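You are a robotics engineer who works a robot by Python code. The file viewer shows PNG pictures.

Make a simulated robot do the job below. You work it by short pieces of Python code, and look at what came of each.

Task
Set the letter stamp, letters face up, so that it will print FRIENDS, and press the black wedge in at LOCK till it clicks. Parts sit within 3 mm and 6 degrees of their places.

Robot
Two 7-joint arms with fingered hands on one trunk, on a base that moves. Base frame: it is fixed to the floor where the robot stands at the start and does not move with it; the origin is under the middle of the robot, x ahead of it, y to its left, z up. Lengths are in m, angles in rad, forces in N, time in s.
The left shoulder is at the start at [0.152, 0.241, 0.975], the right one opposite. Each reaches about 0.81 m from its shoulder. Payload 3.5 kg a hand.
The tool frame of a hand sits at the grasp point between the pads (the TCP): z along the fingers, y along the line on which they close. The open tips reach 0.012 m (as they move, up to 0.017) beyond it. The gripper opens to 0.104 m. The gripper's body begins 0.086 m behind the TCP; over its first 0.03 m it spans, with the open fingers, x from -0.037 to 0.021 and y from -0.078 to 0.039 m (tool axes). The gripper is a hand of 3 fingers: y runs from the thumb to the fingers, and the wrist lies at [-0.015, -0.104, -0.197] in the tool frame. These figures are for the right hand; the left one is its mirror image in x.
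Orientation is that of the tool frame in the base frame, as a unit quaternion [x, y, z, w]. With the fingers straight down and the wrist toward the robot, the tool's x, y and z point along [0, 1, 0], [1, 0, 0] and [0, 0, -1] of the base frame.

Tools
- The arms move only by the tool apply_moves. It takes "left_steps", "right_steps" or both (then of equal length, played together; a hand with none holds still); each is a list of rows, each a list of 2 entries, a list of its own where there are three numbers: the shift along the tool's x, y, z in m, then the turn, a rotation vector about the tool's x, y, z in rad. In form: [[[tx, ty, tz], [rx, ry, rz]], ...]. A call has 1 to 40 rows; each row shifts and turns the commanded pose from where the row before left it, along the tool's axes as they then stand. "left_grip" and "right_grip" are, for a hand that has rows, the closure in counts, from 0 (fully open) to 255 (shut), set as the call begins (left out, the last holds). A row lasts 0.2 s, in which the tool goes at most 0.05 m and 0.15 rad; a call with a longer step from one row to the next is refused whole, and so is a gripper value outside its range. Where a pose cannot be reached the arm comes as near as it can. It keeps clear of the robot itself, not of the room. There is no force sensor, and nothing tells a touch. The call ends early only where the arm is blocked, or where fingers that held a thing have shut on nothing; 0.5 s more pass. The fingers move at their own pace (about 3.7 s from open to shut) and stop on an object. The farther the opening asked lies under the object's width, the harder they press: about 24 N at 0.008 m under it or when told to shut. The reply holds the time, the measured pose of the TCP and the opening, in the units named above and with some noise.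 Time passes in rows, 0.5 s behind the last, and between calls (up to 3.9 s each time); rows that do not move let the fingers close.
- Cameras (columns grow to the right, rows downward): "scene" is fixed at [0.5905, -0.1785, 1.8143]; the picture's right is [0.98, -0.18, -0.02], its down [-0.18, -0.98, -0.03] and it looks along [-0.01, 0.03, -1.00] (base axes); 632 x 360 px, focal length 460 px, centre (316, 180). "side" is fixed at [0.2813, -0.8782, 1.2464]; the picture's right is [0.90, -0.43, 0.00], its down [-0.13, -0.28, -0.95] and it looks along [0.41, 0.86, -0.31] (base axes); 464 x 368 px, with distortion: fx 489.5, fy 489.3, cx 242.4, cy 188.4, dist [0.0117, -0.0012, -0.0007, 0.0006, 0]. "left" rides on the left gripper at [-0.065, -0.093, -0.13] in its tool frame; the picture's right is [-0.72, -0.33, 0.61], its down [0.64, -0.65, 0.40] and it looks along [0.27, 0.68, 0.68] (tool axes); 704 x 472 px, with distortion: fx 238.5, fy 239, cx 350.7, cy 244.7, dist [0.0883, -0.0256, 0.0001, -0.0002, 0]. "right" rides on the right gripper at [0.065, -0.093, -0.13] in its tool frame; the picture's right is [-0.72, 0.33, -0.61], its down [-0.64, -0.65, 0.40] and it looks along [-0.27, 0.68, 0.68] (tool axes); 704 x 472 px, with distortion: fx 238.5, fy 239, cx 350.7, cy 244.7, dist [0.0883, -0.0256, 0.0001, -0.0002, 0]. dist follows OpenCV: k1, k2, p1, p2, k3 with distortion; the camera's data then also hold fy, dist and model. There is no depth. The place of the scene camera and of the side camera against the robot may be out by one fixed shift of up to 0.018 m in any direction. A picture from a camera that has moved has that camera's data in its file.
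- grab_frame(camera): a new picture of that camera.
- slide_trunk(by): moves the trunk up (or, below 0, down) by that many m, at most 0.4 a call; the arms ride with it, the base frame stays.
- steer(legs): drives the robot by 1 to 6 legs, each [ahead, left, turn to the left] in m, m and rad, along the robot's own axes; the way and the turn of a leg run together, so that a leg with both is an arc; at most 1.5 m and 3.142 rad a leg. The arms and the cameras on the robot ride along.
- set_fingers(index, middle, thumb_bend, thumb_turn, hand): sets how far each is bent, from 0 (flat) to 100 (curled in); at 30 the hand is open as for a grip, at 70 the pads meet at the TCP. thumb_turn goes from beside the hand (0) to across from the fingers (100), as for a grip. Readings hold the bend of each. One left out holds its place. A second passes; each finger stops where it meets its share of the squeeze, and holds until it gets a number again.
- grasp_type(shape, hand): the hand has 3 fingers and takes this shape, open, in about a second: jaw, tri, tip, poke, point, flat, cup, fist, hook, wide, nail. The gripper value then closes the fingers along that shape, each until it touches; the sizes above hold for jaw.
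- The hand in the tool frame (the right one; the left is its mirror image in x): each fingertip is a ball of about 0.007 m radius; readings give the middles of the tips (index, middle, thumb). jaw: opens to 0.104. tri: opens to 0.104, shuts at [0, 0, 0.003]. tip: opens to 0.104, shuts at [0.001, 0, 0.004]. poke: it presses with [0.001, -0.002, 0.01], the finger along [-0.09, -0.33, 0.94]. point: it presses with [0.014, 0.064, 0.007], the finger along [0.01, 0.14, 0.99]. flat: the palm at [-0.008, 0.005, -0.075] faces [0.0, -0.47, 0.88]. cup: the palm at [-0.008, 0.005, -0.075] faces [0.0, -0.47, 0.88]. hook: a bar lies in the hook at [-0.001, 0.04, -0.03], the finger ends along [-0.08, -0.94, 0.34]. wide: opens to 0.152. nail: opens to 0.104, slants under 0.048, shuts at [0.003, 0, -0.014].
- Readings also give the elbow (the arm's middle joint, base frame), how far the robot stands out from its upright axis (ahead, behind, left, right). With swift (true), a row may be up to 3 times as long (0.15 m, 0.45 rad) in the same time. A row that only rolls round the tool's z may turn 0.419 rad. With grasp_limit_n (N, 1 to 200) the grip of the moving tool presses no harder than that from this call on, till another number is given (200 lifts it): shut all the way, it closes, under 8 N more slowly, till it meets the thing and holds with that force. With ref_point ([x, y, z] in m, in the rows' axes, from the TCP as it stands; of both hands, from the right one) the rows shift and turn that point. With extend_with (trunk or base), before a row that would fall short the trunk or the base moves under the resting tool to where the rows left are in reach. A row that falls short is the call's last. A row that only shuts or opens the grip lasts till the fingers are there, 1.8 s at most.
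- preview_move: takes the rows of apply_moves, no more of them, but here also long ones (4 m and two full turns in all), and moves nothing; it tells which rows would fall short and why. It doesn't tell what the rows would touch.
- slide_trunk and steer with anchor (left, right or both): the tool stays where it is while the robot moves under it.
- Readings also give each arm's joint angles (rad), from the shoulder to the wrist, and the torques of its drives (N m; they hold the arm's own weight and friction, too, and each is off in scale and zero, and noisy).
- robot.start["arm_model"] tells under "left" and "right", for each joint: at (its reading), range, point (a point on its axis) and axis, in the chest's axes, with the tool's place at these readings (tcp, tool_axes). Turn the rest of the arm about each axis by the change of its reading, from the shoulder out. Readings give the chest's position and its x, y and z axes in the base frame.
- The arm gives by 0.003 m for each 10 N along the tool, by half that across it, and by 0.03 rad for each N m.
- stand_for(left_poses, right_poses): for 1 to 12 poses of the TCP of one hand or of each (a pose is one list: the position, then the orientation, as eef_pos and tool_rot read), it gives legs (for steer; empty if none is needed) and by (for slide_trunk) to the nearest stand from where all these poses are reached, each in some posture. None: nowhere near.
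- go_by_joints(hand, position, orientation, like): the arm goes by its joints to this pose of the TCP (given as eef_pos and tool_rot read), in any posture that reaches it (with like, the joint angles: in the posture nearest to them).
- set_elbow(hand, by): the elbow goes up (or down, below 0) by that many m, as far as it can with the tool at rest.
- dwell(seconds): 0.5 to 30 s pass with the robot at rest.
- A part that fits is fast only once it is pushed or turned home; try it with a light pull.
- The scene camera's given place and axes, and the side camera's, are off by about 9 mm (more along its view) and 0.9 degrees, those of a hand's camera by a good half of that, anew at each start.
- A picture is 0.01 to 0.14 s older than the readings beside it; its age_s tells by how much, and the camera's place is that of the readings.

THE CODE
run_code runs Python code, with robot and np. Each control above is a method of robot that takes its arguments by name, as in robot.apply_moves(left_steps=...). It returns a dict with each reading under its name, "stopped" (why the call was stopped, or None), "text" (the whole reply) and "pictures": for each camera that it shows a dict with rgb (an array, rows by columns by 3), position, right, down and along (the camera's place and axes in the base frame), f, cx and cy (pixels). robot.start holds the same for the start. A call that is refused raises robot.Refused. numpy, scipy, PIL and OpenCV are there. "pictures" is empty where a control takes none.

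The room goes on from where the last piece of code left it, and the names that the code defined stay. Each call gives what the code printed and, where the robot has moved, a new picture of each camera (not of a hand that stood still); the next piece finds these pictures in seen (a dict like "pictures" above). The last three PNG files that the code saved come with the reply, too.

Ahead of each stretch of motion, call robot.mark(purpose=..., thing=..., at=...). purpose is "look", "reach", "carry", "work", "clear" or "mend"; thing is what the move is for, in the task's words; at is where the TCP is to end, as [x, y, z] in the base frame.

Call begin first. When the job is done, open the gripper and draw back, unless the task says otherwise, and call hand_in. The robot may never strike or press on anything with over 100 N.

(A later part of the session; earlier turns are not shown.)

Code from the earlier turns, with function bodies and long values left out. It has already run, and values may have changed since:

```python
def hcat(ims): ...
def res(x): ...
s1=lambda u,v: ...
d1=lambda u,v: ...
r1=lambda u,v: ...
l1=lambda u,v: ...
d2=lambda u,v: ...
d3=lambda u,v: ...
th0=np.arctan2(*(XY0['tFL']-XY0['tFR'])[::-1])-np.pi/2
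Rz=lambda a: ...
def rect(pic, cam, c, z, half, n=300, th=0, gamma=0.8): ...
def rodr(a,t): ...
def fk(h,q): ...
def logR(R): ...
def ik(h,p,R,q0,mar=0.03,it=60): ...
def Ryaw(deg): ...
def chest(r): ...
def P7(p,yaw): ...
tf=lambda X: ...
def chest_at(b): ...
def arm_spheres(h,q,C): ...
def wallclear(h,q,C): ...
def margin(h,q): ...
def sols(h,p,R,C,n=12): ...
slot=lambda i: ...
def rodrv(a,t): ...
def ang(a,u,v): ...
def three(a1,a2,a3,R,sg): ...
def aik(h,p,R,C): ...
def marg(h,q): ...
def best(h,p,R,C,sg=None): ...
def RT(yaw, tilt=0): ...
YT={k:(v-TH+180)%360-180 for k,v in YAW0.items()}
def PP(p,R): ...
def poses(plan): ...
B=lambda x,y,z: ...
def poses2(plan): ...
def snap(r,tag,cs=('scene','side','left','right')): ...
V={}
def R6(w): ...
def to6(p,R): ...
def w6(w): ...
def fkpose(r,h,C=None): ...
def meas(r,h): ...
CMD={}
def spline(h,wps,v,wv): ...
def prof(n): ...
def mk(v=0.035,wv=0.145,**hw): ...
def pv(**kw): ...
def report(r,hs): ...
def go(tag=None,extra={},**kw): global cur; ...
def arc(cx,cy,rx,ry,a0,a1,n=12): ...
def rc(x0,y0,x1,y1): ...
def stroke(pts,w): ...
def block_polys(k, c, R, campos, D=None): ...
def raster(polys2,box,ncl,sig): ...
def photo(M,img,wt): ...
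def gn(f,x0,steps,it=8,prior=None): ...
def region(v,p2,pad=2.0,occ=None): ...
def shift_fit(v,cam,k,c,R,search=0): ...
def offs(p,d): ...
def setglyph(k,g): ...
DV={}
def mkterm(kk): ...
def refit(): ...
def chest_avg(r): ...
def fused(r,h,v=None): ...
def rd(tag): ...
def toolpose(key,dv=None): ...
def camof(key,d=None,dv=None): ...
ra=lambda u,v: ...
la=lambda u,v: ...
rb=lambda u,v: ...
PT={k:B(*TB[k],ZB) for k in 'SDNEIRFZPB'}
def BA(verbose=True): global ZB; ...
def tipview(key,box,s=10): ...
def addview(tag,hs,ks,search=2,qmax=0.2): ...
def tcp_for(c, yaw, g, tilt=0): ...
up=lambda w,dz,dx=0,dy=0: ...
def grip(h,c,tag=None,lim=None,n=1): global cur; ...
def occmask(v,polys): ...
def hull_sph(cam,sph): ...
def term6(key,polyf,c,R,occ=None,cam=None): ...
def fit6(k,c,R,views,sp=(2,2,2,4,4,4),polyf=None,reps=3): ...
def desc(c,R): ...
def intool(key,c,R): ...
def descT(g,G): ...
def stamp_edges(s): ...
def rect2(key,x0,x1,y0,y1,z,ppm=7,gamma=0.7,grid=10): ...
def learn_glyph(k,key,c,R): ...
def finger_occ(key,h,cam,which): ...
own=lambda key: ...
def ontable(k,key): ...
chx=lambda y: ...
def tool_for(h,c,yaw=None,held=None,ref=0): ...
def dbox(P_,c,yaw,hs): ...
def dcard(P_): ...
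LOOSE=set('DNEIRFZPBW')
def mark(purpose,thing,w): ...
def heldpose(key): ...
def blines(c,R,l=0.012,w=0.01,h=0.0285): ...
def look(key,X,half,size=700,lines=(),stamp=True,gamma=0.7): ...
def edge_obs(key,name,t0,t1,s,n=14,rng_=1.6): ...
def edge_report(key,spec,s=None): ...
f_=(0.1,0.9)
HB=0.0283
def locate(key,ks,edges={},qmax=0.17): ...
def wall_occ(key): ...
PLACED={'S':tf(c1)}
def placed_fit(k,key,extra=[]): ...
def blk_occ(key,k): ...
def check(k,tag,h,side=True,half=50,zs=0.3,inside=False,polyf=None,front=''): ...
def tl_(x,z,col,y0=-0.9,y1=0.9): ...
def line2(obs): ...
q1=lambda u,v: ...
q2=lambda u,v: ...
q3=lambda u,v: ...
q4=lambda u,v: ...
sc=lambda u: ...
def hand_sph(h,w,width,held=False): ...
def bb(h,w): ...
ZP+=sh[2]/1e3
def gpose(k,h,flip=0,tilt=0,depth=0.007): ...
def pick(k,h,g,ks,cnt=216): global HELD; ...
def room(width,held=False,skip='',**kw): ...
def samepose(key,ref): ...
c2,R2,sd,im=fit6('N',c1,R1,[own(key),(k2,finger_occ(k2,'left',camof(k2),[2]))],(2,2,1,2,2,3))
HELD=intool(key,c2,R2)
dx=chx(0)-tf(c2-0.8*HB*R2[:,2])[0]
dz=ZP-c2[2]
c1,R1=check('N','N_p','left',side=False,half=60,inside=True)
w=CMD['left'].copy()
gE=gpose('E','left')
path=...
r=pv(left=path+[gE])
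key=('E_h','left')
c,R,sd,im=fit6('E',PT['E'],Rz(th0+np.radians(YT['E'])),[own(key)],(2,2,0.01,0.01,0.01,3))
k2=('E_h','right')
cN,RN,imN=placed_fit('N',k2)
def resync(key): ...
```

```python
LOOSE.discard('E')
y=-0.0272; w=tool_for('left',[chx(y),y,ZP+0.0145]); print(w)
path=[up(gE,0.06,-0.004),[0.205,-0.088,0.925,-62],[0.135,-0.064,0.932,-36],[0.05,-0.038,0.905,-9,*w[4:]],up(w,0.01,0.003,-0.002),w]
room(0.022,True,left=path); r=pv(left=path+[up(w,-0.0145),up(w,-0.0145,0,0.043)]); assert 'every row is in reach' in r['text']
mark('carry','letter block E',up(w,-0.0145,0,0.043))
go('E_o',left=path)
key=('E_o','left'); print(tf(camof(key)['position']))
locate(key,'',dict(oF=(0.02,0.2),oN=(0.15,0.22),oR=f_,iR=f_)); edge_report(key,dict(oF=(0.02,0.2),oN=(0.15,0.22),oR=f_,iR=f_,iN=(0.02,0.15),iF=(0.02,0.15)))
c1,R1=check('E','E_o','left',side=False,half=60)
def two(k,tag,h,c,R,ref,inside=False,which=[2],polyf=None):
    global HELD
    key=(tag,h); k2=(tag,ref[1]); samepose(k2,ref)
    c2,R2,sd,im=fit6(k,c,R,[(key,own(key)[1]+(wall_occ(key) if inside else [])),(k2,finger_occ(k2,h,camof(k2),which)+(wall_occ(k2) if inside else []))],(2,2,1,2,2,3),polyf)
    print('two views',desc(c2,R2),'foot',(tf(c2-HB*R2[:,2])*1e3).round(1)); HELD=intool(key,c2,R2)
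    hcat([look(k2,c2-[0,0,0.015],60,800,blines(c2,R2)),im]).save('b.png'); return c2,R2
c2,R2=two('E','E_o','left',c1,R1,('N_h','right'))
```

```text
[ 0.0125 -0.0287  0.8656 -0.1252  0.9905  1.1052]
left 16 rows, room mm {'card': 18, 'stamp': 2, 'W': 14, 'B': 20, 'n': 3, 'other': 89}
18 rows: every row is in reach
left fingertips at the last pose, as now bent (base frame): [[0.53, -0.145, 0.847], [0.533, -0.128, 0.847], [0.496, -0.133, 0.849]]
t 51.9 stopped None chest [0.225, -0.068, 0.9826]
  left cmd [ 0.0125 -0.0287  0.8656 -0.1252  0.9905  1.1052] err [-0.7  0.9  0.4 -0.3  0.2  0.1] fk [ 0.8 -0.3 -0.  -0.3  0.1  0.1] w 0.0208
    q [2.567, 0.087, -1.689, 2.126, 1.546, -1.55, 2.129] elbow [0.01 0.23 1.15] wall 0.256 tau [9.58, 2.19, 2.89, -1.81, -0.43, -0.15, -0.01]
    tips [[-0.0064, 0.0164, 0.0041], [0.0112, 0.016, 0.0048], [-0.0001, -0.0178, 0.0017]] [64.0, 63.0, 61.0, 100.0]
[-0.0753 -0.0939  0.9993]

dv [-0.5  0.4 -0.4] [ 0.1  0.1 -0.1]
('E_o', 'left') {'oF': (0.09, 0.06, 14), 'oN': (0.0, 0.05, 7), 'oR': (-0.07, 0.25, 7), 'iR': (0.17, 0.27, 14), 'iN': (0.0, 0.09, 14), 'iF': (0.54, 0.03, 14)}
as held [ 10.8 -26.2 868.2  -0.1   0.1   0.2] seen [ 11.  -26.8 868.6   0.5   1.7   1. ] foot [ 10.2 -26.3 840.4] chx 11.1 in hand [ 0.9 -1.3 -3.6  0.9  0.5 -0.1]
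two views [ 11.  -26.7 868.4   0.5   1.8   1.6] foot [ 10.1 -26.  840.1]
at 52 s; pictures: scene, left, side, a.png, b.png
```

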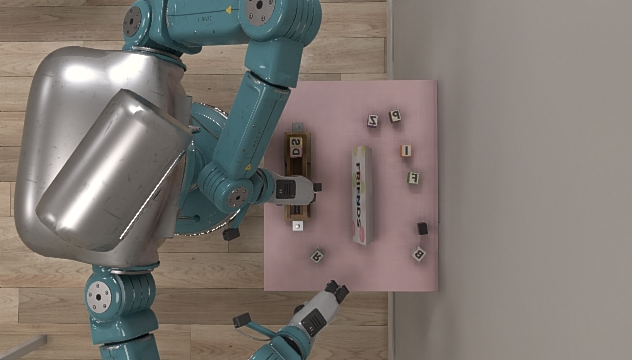

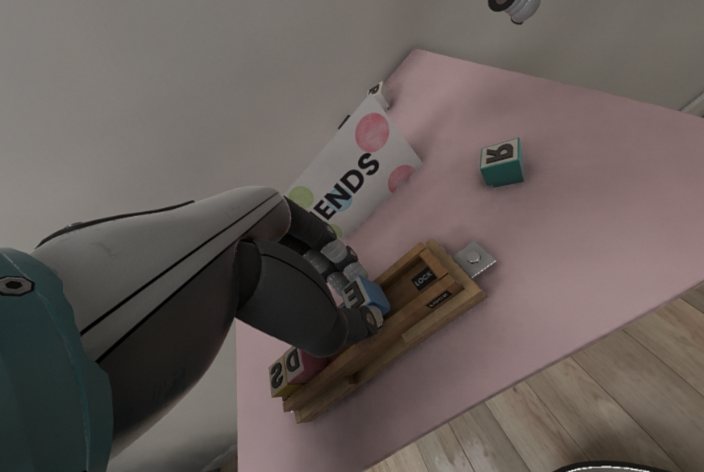

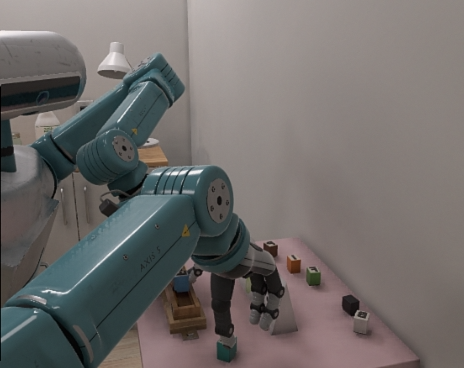

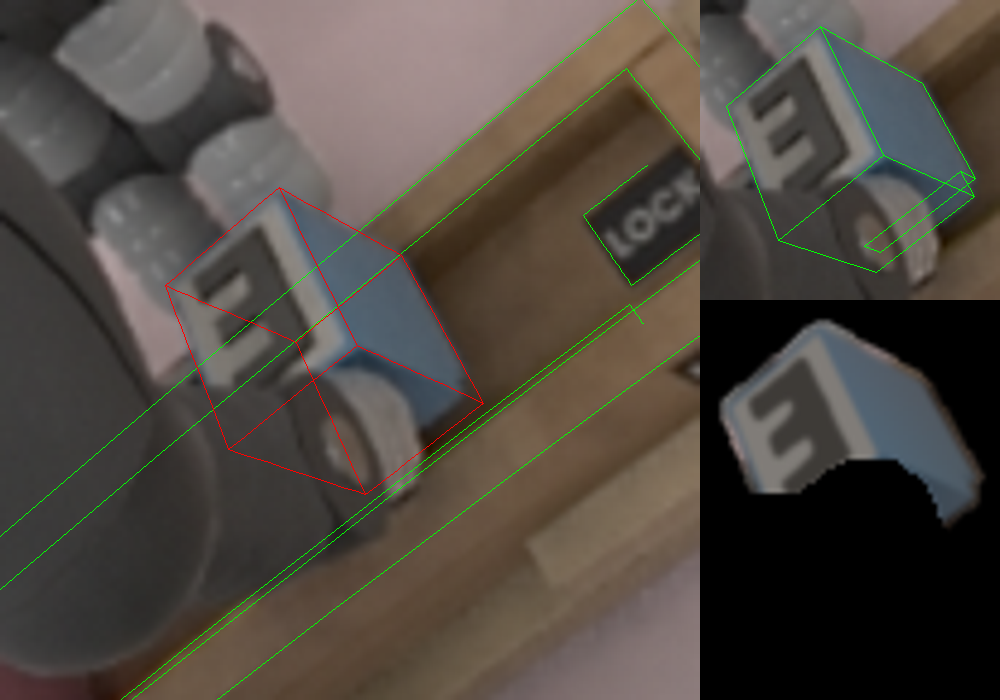

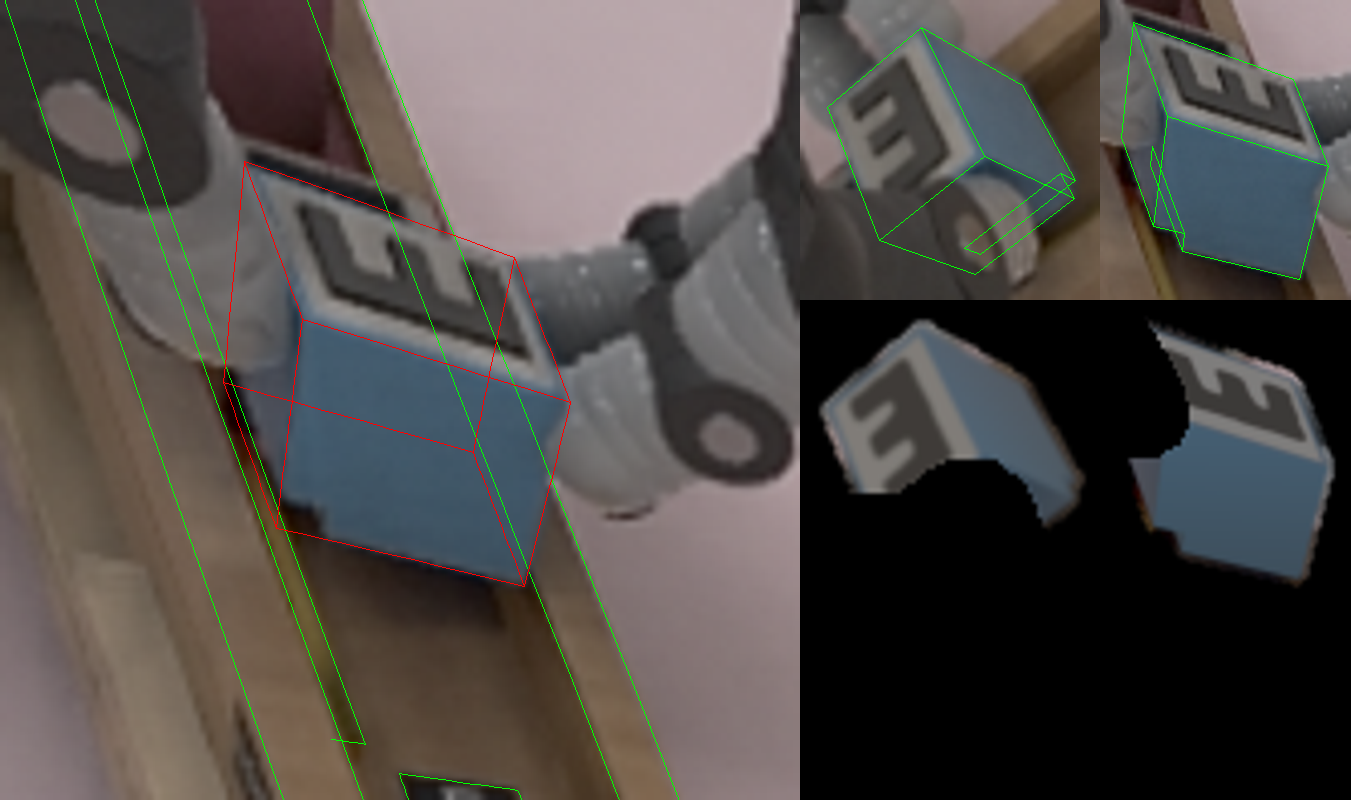

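```python
def resync6(key):
    h=key[1]; w=to6(*toolpose(key)); w[3]+=360*np.round((CMD[h][3]-w[3])/360); print('resync',((w-CMD[h])*[1e3,1e3,1e3,1,1,1]).round(1)); CMD[h]=w
resync6(key)
T_=lambda h,y,dz,ref=0:tool_for(h,[chx(y),y,ZP+dz],ref=ref)
path=[T_('left',-0.0272,0.0112),T_('left',-0.0268,0.003),T_('left',-0.022,0.0007),T_('left',0.005,0.0006),T_('left',0.0155,0.0002)]
go('E_p',v=0.006,left=path)
key=('E_p','left'); locate(key,'',dict(oF=(0.02,0.4),oN=(0.15,0.4),oR=f_,iR=f_,iN=(0.02,0.35)))
c1,R1=check('E','E_p','left',side=False,half=70,inside=True)
c2,R2=two('E','E_p','left',c1,R1,('N_h','right'),True)
```

```text
resync [-0.3  1.  -0.5 -0.3  0.2  0.1]
t 54.6 stopped None chest [0.2247, -0.0679, 0.9832]
  left cmd [ 0.0122  0.0145  0.8511 -0.693  -0.4226 -0.582 ] err [ 0.5 -1.5  0.2  0.3 -0.2 -0.1] fk [ 1.  -1.4  1.   0.4 -0.2 -0.1] w 0.0208
    q [2.573, 0.211, -1.737, 2.321, 1.466, -1.524, 2.225] elbow [0.01 0.27 1.15] wall 0.253 tau [10.0, 2.14, 2.84, -1.8, -0.38, -0.31, -0.02]
    tips [[-0.0064, 0.0164, 0.0041], [0.0112, 0.016, 0.0048], [-0.0001, -0.0178, 0.0017]] [63.0, 63.0, 61.0, 100.0]

dv [-0.7  0.4 -0.3] [ 0.1 -0.  -0.2]
as held [ 10.9  15.  854.2   0.6  -0.1  -0.2] seen [ 11.4  15.3 853.9   0.3  -0.6  -0.7] foot [ 11.7  14.9 825.6] chx 10.9 in hand [ 1.2 -0.8 -3.   0.6  0.  -0.1]
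two views [ 10.8  14.8 854.7   0.8  -0.1   0.4] foot [ 10.8  15.  826.4]
at 55 s; pictures: scene, left, side, a.png, b.png
```

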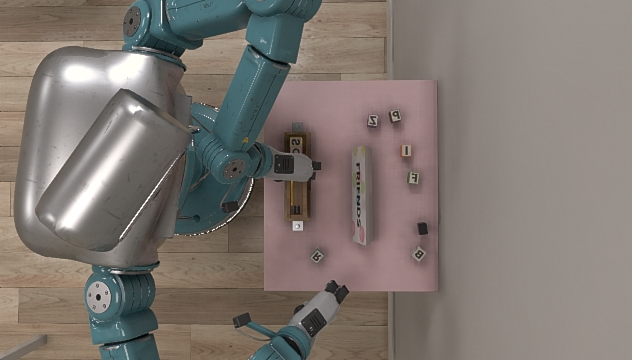

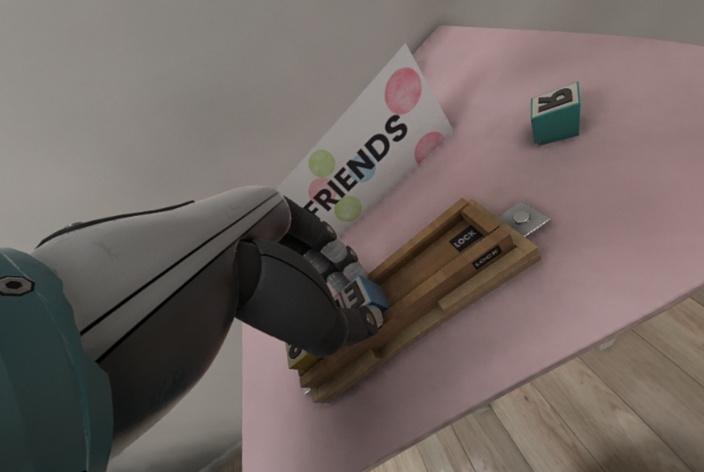

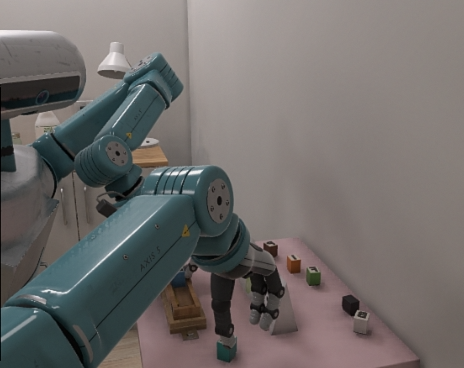

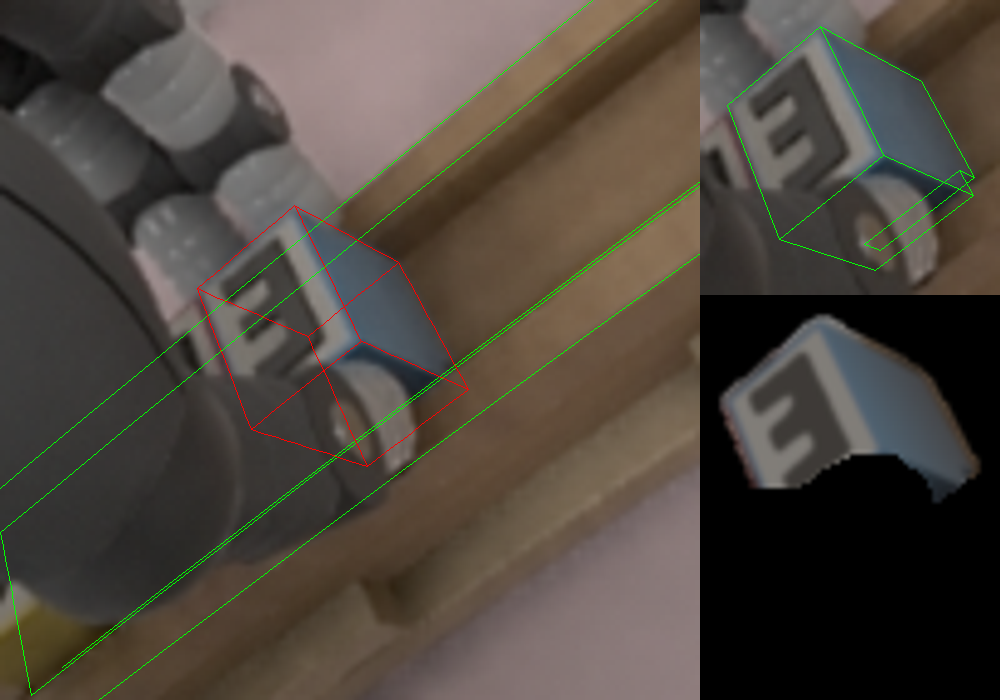

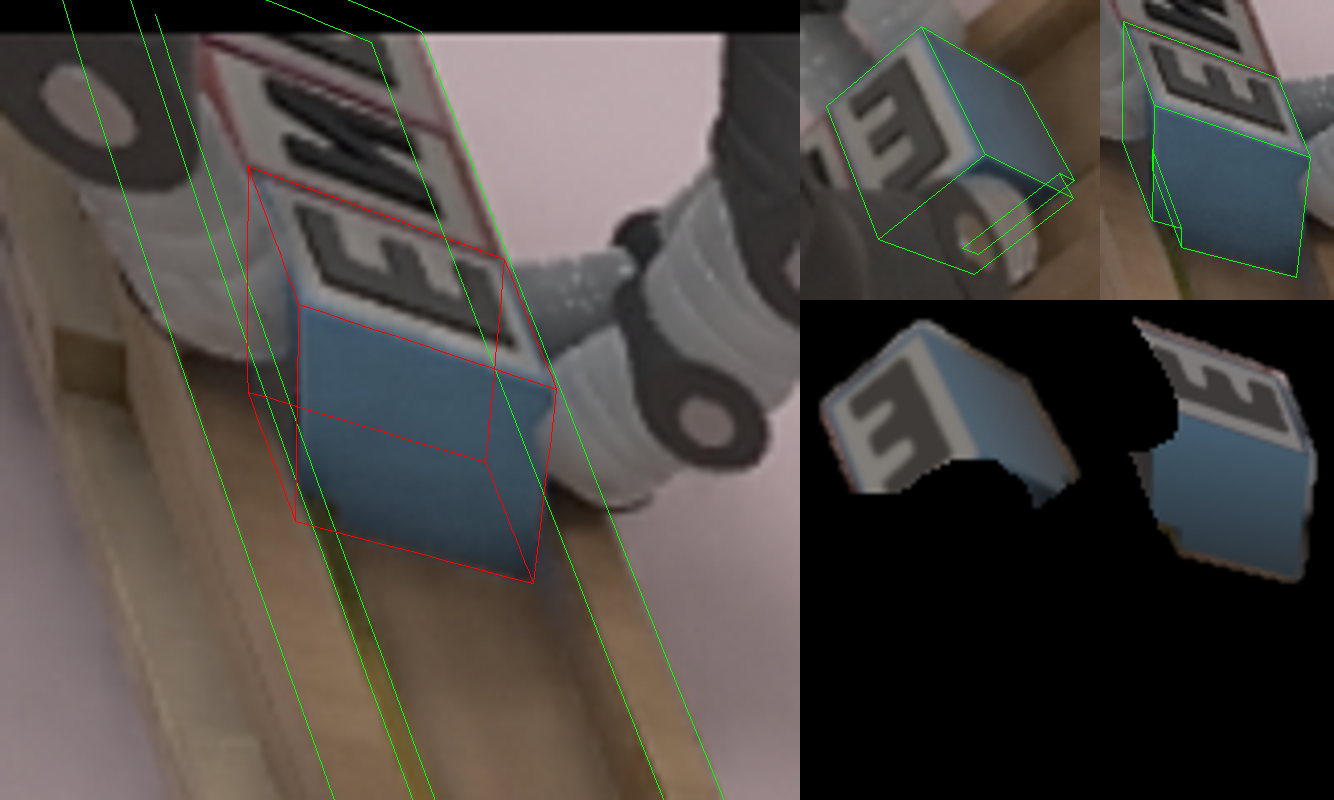

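```python
PLACED['E']=tf(c2); PLACED['N']=np.array([0.0109,0.035,ZP]); w=CMD['left'].copy(); gI=gpose('I','left',0,4); print(gI)
path=[up(w,0.022,0.001),[0.06,0.03,0.905,-18,1],[0.15,0.052,0.918,-52,3],[0.228,0.061,0.895,-84,4],up(gI,0.045,-0.002),up(gI,0.03,-0.001)]
room(0.040,left=path+[gI],skip='I'); r=pv(left=path+[gI]); assert 'every row is in reach' in r['text']
mark('clear','letter block E',up(w,0.022)); grip('left',154,'E_r')
mark('reach','letter block I',gI); go('I_h',left=path)
key=('I_h','left'); locate(key,'ZPRB')
c,R,sd,im=fit6('I',PT['I'],Rz(th0+np.radians(YT['I'])),[own(key)],(2,2,0.01,0.01,0.01,3)); print(desc(c,R),descT(*intool(key,c,R)))
k2=('I_h','right'); samepose(k2,('N_h','right')); cN,RN,imN=placed_fit('E',k2); print('E',desc(cN,RN))
hcat([look(k2,cN,55,600,blines(cN,RN)),look(('I_h','scene'),cN,50,600,stamp=False),im]).save('a.png')
```

```text
[  0.2406   0.0606   0.8249 -90.647    4.       0.    ]
left 17 rows, room mm {'card': 19, 'wall': 24, 'stamp': 7, 'F': 0, 'P': 20, 's': 35, 'd': 18, 'n': 8, 'e': 5, 'other': 141}
17 rows: every row is in reach
left fingertips at the last pose, as now bent (base frame): [[0.739, -0.148, 0.821], [0.755, -0.151, 0.823], [0.751, -0.116, 0.824]]
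t 56.0 stopped None chest [0.2247, -0.0679, 0.9832]
  left cmd [ 0.0122  0.0145  0.8511 -0.693  -0.4226 -0.582 ] err [ 0.4 -1.6  0.3  0.4 -0.3 -0.1] fk [ 0.6 -2.4  1.4  0.3 -0.3 -0.1] w 0.0409
    q [2.573, 0.209, -1.735, 2.32, 1.466, -1.524, 2.225] elbow [0.01 0.27 1.15] wall 0.253 tau [9.84, 1.63, 2.85, -1.99, -0.42, -0.29, -0.06]
    tips [[-0.006, 0.0274, 0.0041], [0.0107, 0.0277, 0.0035], [0.0002, -0.0277, 0.0029]] [55.0, 54.0, 54.0, 100.0]
t 59.9 stopped None chest [0.2248, -0.068, 0.9829]
  left cmd [  0.2396   0.0606   0.8549 -90.647    4.       0.    ] err [-0.3  1.3  2.   0.2  0.  -0.2] fk [ 1.2 -0.3  2.9  0.2  0.1 -0.3] w 0.0406
    q [2.058, 0.548, -1.478, 1.309, 1.991, -1.194, -0.742] elbow [0.05 0.37 1.  ] wall 0.028 tau [15.45, -0.83, 4.27, 0.19, 0.29, 0.57, 0.01]
    tips [[-0.006, 0.0274, 0.0041], [0.0107, 0.0277, 0.0035], [0.0002, -0.0277, 0.0029]] [55.0, 54.0, 54.0, 100.0]
left Z [-0.67  0.32] 0.12 | left P [-1.04  0.51] 0.1 | left R [-0.89 -0.72] 0.1 | left B [-1.18 -0.29] 0.06 | 
dv [-0.3 -0.2 -1.2] [ 1.6  0.4 -0.5]
[243.1  60.1 828.1 -91.    0.    0. ] [ 1.4  1.1 28.  -0.5  0.1 -4. ]
E [ 10.6  13.8 854.9  -0.2  -0.3   2.4]
at 60 s; pictures: scene, left, side, a.png
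```

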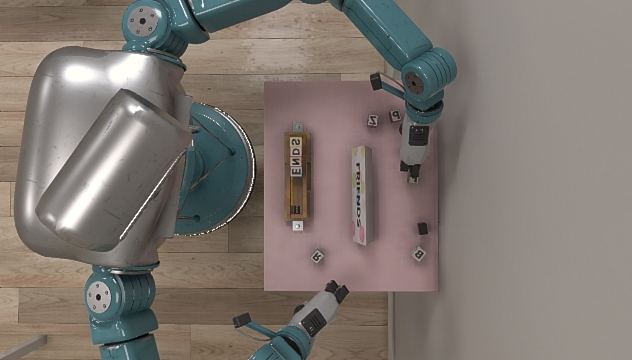

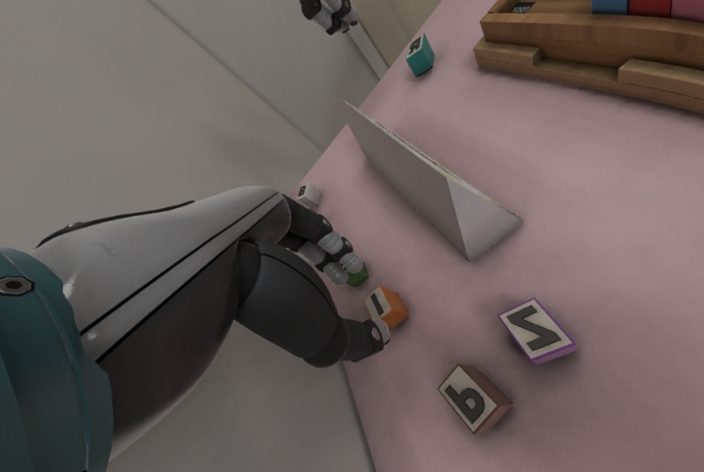

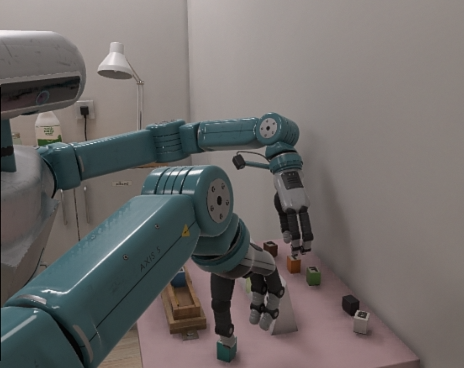

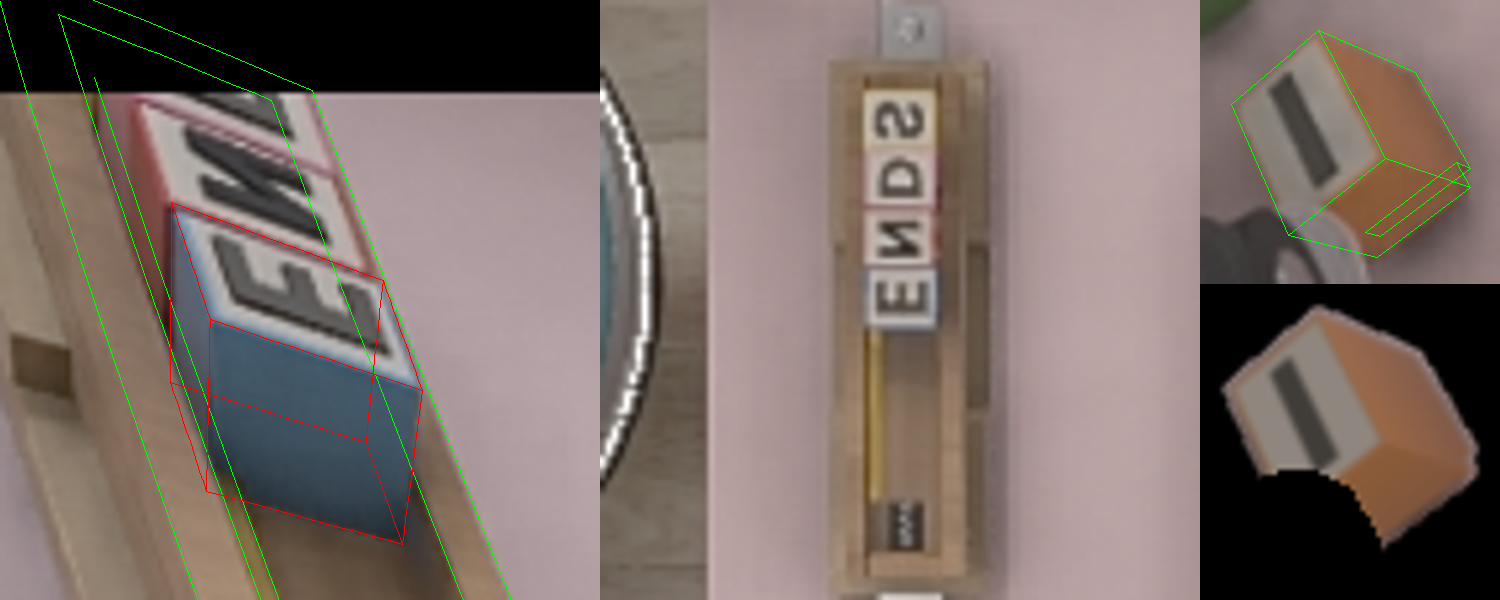

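```python
resync(('I_h','left')); YT['I']=-90.9; gI=up(gpose('I','left',0,4),0,0,0.0005)
room(0.033,left=[gI],skip='I')
def pick(k,h,g,ks,cnt=216,pre=None):
    global HELD
    go(k+'_d',{} if pre is None else {h+'_grip':pre},v=0.012,**{h:[g]}); grip(h,cnt,k+'_g',10)
    kd,kg=(k+'_d',h),(k+'_g',h); locate(kd,ks); V[kg]['fp']=V[kd]['fp']; DV[kg]=DV[kd]
    c,R=ontable(k,kd); print('before',desc(c,R),descT(*intool(kd,c,R)))
    c1,R1,sd,im=fit6(k,c,R,[own(kg)],(2,2,0.15,0.15,0.15,3)); HELD=intool(kg,c1,R1); print('held',desc(c1,R1),descT(*HELD))
    hcat([look(kd,c,45,600,blines(c,R),False),look(kg,c,45,600,blines(c1,R1),False),im]).save('a.png')
pick('I','left',gI,'IZPR',pre=171)
```

```text
resync [0.1 0.7 0.9]
left 3 rows, room mm {'wall': 23, 'F': 2, 'P': 22, 'other': 246}
t 61.4 stopped None chest [0.2244, -0.0663, 0.9813]
  left cmd [  0.2406   0.0611   0.8249 -90.9      4.       0.    ] err [ 1.  -0.4 -0.9  0.4  0.  -0.2] fk [ 1.   1.6 -1.9  0.6  0.  -0.2] w 0.0318
    q [2.009, 0.559, -1.51, 1.328, 1.974, -1.133, -0.763] elbow [0.05 0.36 0.99] wall 0.028 tau [15.27, -0.72, 4.84, 0.0, 0.41, 0.41, -0.06]
    tips [[-0.0058, 0.0238, 0.0037], [0.0114, 0.0241, 0.0034], [-0.0001, -0.025, 0.0026]] [56.0, 57.0, 58.0, 100.0]
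t 62.5 stopped None chest [0.2243, -0.0663, 0.9813]
  left cmd [  0.2406   0.0611   0.8249 -90.9      4.       0.    ] err [ 0.8 -0.6 -0.7  0.4  0.  -0.2] fk [ 0.5  0.6 -1.9  0.4  0.  -0.2] w 0.0213
    q [2.009, 0.557, -1.51, 1.328, 1.974, -1.133, -0.763] elbow [0.05 0.36 0.99] wall 0.028 tau [15.65, -0.2, 4.49, 0.1, 0.38, 0.5, -0.04]
    tips [[-0.0066, 0.0156, 0.0042], [0.0112, 0.0167, 0.0048], [-0.0001, -0.0179, 0.0027]] [63.0, 62.0, 62.0, 100.0]
left I [-0.12  0.74] 0.18 | left Z [0.31 1.42] 0.12 | left P [0.2  1.15] 0.13 | 
dv [-0.3 -0.3  0.3] [0.1 0.1 0.6]
before [243.2  60.2 828.1 -90.5   0.    0. ] [ 2.4  1.  -3.7 -0.2  0.2 -4. ]
held [243.6  61.  828.  -91.4   0.1  -0.1] [ 2.8  0.2 -3.6 -1.   0.2 -4.2]
at 63 s; pictures: scene, left, side, a.png
```

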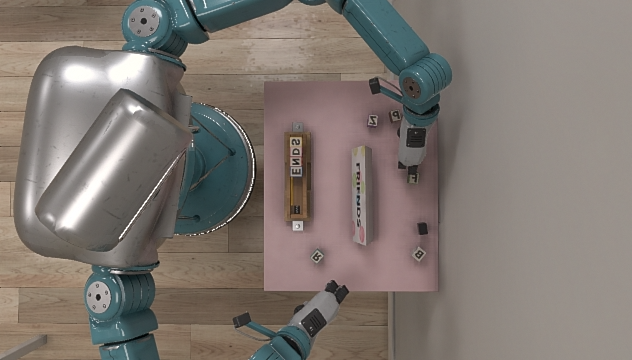

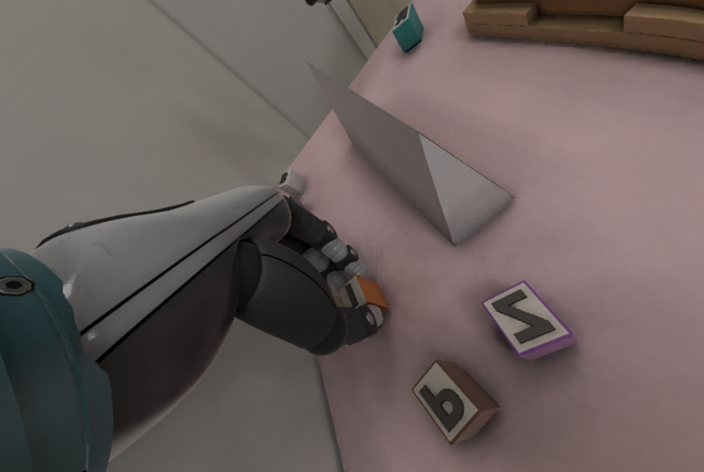

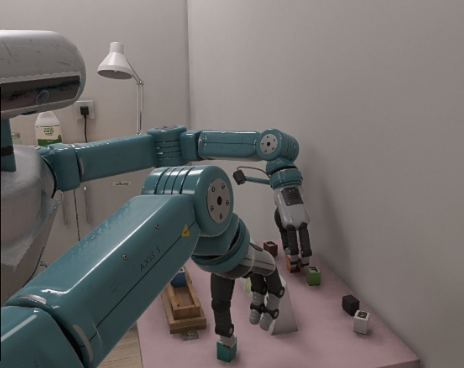

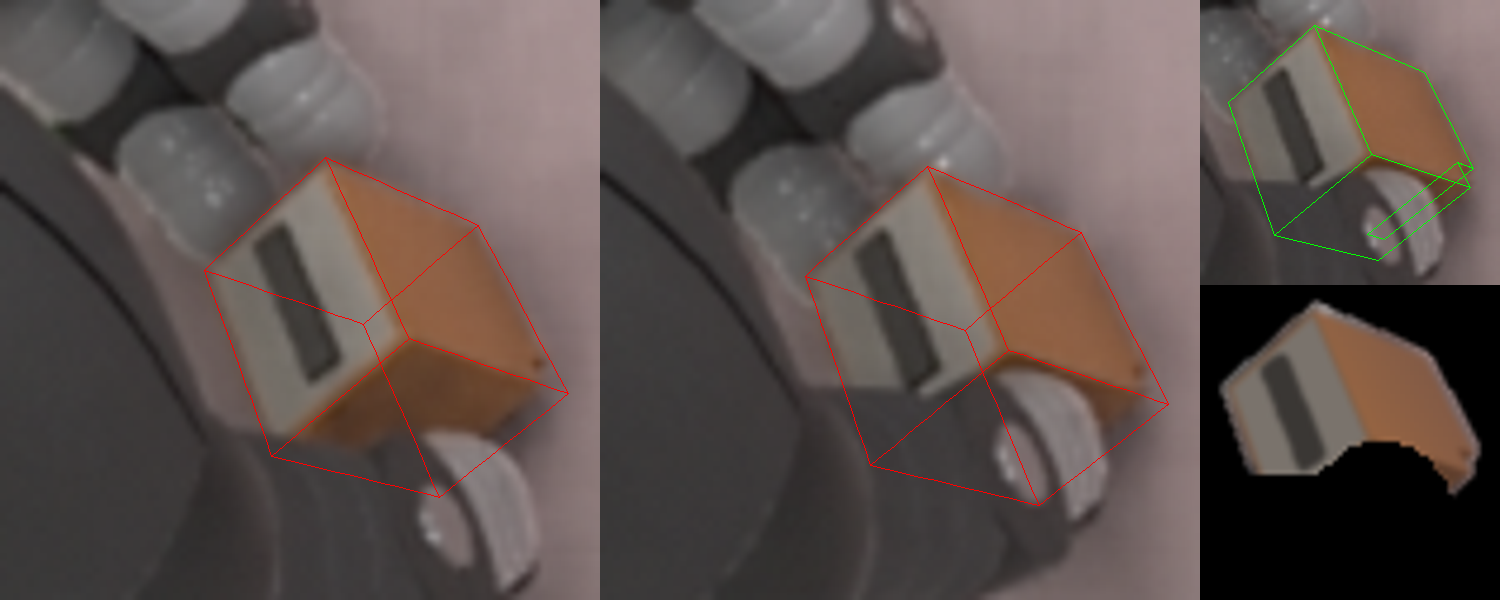

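```python
LOOSE.discard('I')
y=-0.0115; w=T_('left',y,0.0145); print(w)
path=[up(gI,0.06,-0.006),[0.21,0.057,0.925,-72,4],[0.135,0.035,0.932,-42,4],[0.05,-0.004,0.905,-9,*w[4:]],up(w,0.012,0.003,-0.002),w]
room(0.022,True,left=path); r=pv(left=path+[up(w,-0.0145),up(w,-0.0145,0,0.007)]); assert 'every row is in reach' in r['text']
mark('carry','letter block I',up(w,-0.0145,0,0.007))
go('I_o',left=path)
EDL=dict(oF=(0.02,0.28),oN=(0.15,0.3),oR=f_,iR=f_,iN=(0.02,0.25))
key=('I_o','left'); locate(key,'',EDL); edge_report(key,EDL)
c1,R1=check('I','I_o','left',side=False,half=60)
c2,R2=two('I','I_o','left',c1,R1,('N_h','right'))
```

```text
[ 0.0109 -0.014   0.8649  1.2406  4.1485 -0.2575]
left 18 rows, room mm {'card': 18, 'wall': 23, 'stamp': 1, 'F': 9, 'P': 29, 'n': 20, 'e': 3, 'other': 95}
19 rows: every row is in reach
left fingertips at the last pose, as now bent (base frame): [[0.524, -0.168, 0.846], [0.527, -0.151, 0.847], [0.491, -0.156, 0.847]]
t 66.7 stopped None chest [0.2243, -0.0668, 0.9824]
  left cmd [ 0.0109 -0.014   0.8649  1.2406  4.1485 -0.2575] err [ 1.5 -0.6 -1.   0.2 -0.2 -0.1] fk [ 0.2 -1.  -0.2  0.2 -0.3 -0. ] w 0.0203
    q [2.595, 0.072, -1.705, 2.142, 1.574, -1.585, 2.155] elbow [0.   0.23 1.15] wall 0.262 tau [10.18, 2.42, 2.63, -2.4, -0.36, -0.36, -0.04]
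    tips [[-0.0066, 0.0156, 0.0042], [0.0112, 0.0167, 0.0048], [-0.0001, -0.0179, 0.0027]] [63.0, 62.0, 62.0, 100.0]

dv [-0.7  0.1 -0.7] [ 0.1  0.1 -0.2]
('I_o', 'left') {'oF': (0.19, 0.08, 14), 'oN': (0.2, 0.06, 12), 'oR': (-0.49, 0.32, 14), 'iR': (0.57, 0.21, 14), 'iN': (0.14, 0.07, 14)}
as held [ 11.1 -12.5 867.4   0.4  -0.   -0.3] seen [ 11.  -12.4 867.2   0.   -0.4  -0.5] foot [ 11.2 -12.6 838.9] chx 11.0 in hand [ 2.9  0.  -3.3 -1.4 -0.2 -4.4]
two views [ 10.  -13.2 868.5   0.5   0.1  -0.3] foot [  9.9 -13.3 840.2]
at 67 s; pictures: scene, left, side, a.png, b.png
```

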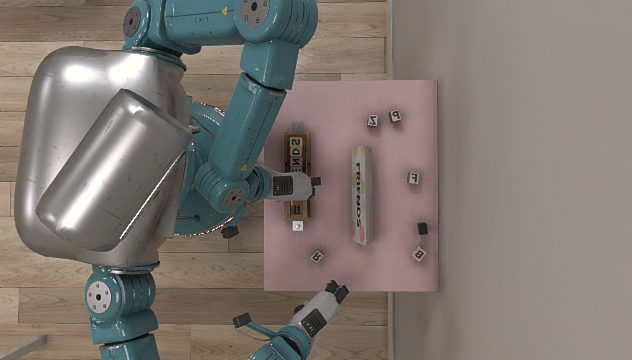

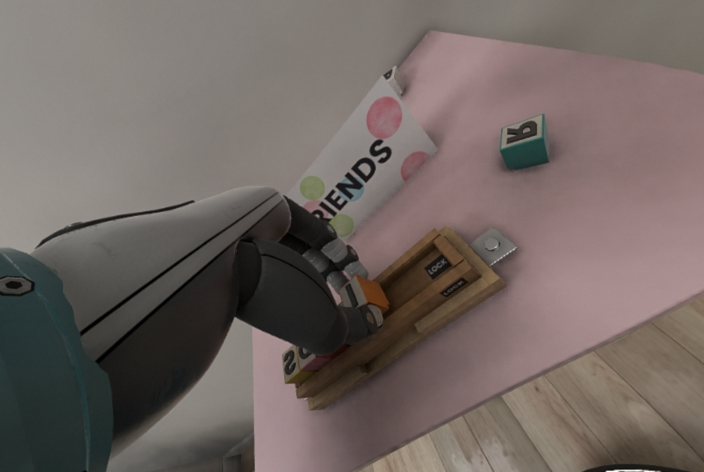

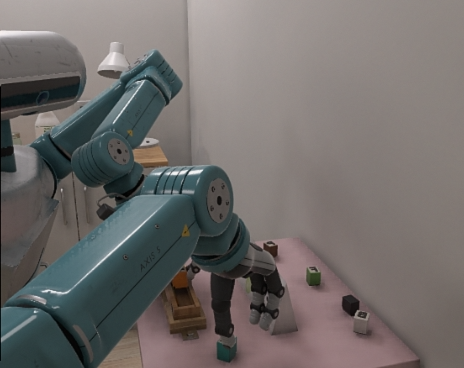

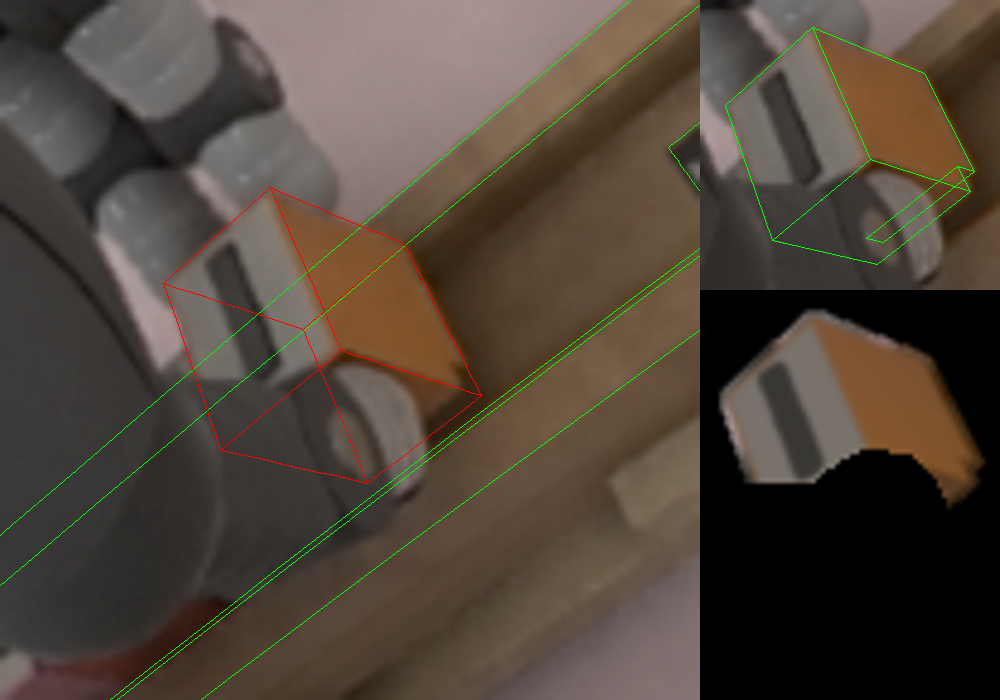

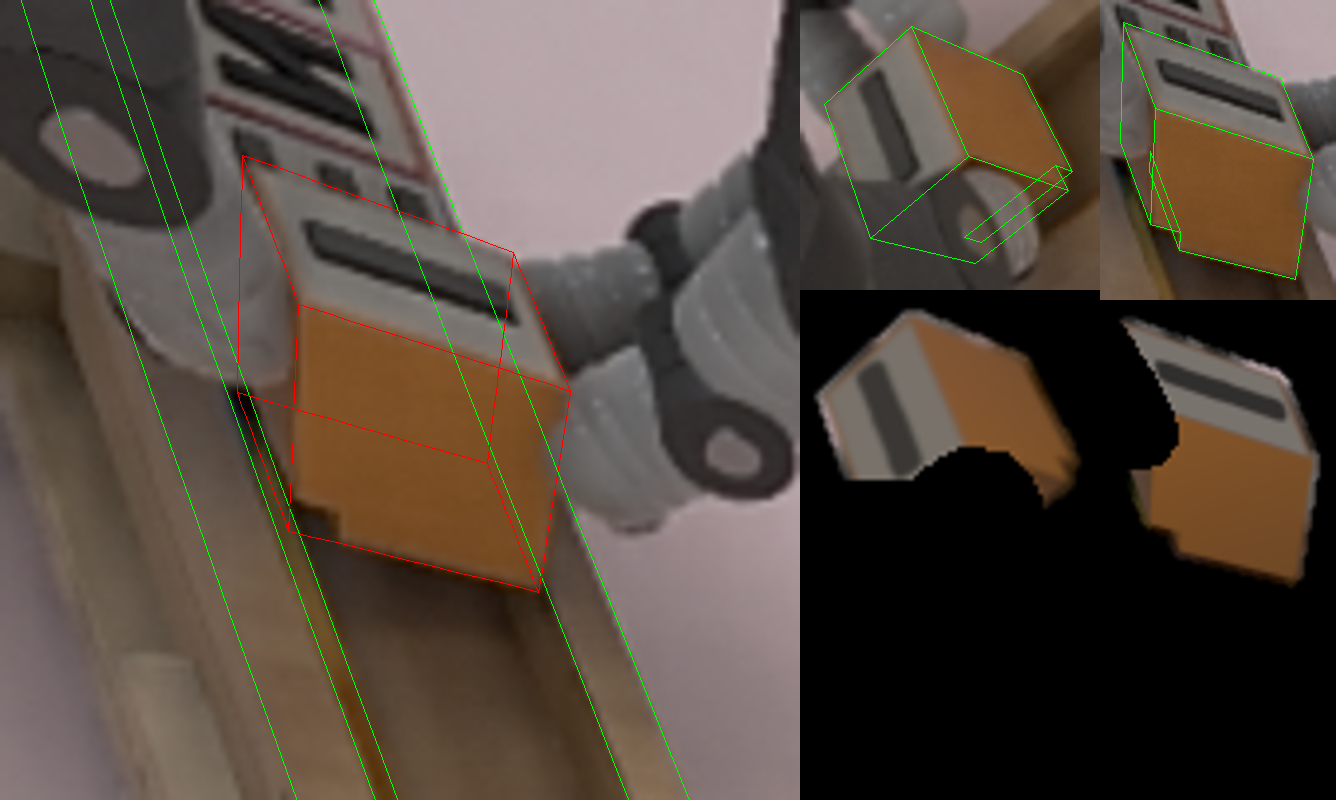

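```python
w=CMD['left'].copy(); HELD=intool(key,(c1+c2)/2,R2)
go('I_p',v=0.006,left=[up(w,-0.003,0.0005),up(w,-0.0108,0.0005,0.001),up(w,-0.013,0.0005,0.004),up(w,-0.0136,0.0005,0.0085)])
key=('I_p','left'); locate(key,'',EDL)
c1,R1=check('I','I_p','left',side=False,half=70,inside=True)
EDR=dict(oF=(0.05,0.3),oR=f_,oN=(0.05,0.3),lL=f_,rib=(0.02,0.2))
edge_report(('N_h','right'),EDR); samepose(('I_p','right'),('N_h','right')); edge_report(('I_p','right'),EDR)
c2,R2=two('I','I_p','left',c1,R1,('N_h','right'),True)
```

```text
t 68.1 stopped None chest [0.2244, -0.0669, 0.9824]
  left cmd [ 0.0114 -0.0055  0.8513  1.2406  4.1485 -0.2575] err [-0.1 -1.1  0.7  0.2 -0.2 -0.1] fk [ 0.1 -1.3  0.4  0.4 -0.4 -0.1] w 0.0205
    q [2.576, 0.084, -1.731, 2.185, 1.541, -1.576, 2.192] elbow [0.01 0.23 1.15] wall 0.257 tau [10.48, 3.01, 2.97, -1.77, -0.25, -0.39, -0.09]
    tips [[-0.0066, 0.0156, 0.0042], [0.0112, 0.0167, 0.0048], [-0.0001, -0.0179, 0.0027]] [63.0, 62.0, 62.0, 100.0]

dv [-0.7  0.  -0.5] [ 0.1 -0.  -0.1]
as held [ 10.3  -4.5 855.2   0.6   0.1  -0.3] seen [ 10.8  -4.3 854.7  -0.2  -0.4  -1.7] foot [ 11.   -5.1 826.4] chx 11.0 in hand [ 2.7  0.  -3.5 -1.8 -0.1 -5.6]
('N_h', 'right') {'oF': (0.09, 0.11, 14), 'oR': (-0.05, 0.22, 14), 'oN': (0.1, 0.25, 14), 'lL': (-0.11, 0.64, 13), 'rib': (-0.07, 0.06, 14)}
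('I_p', 'right') {'oF': (-0.04, 0.14, 12), 'oR': (0.09, 0.27, 13), 'oN': (-0.81, 0.04, 5), 'lL': (0.11, 0.47, 14), 'rib': (-0.21, 0.09, 5)}
two views [ 10.4  -4.5 855.   -0.4  -0.6  -0.6] foot [ 10.6  -4.8 826.7]
at 68 s; pictures: scene, left, side, a.png, b.png
```

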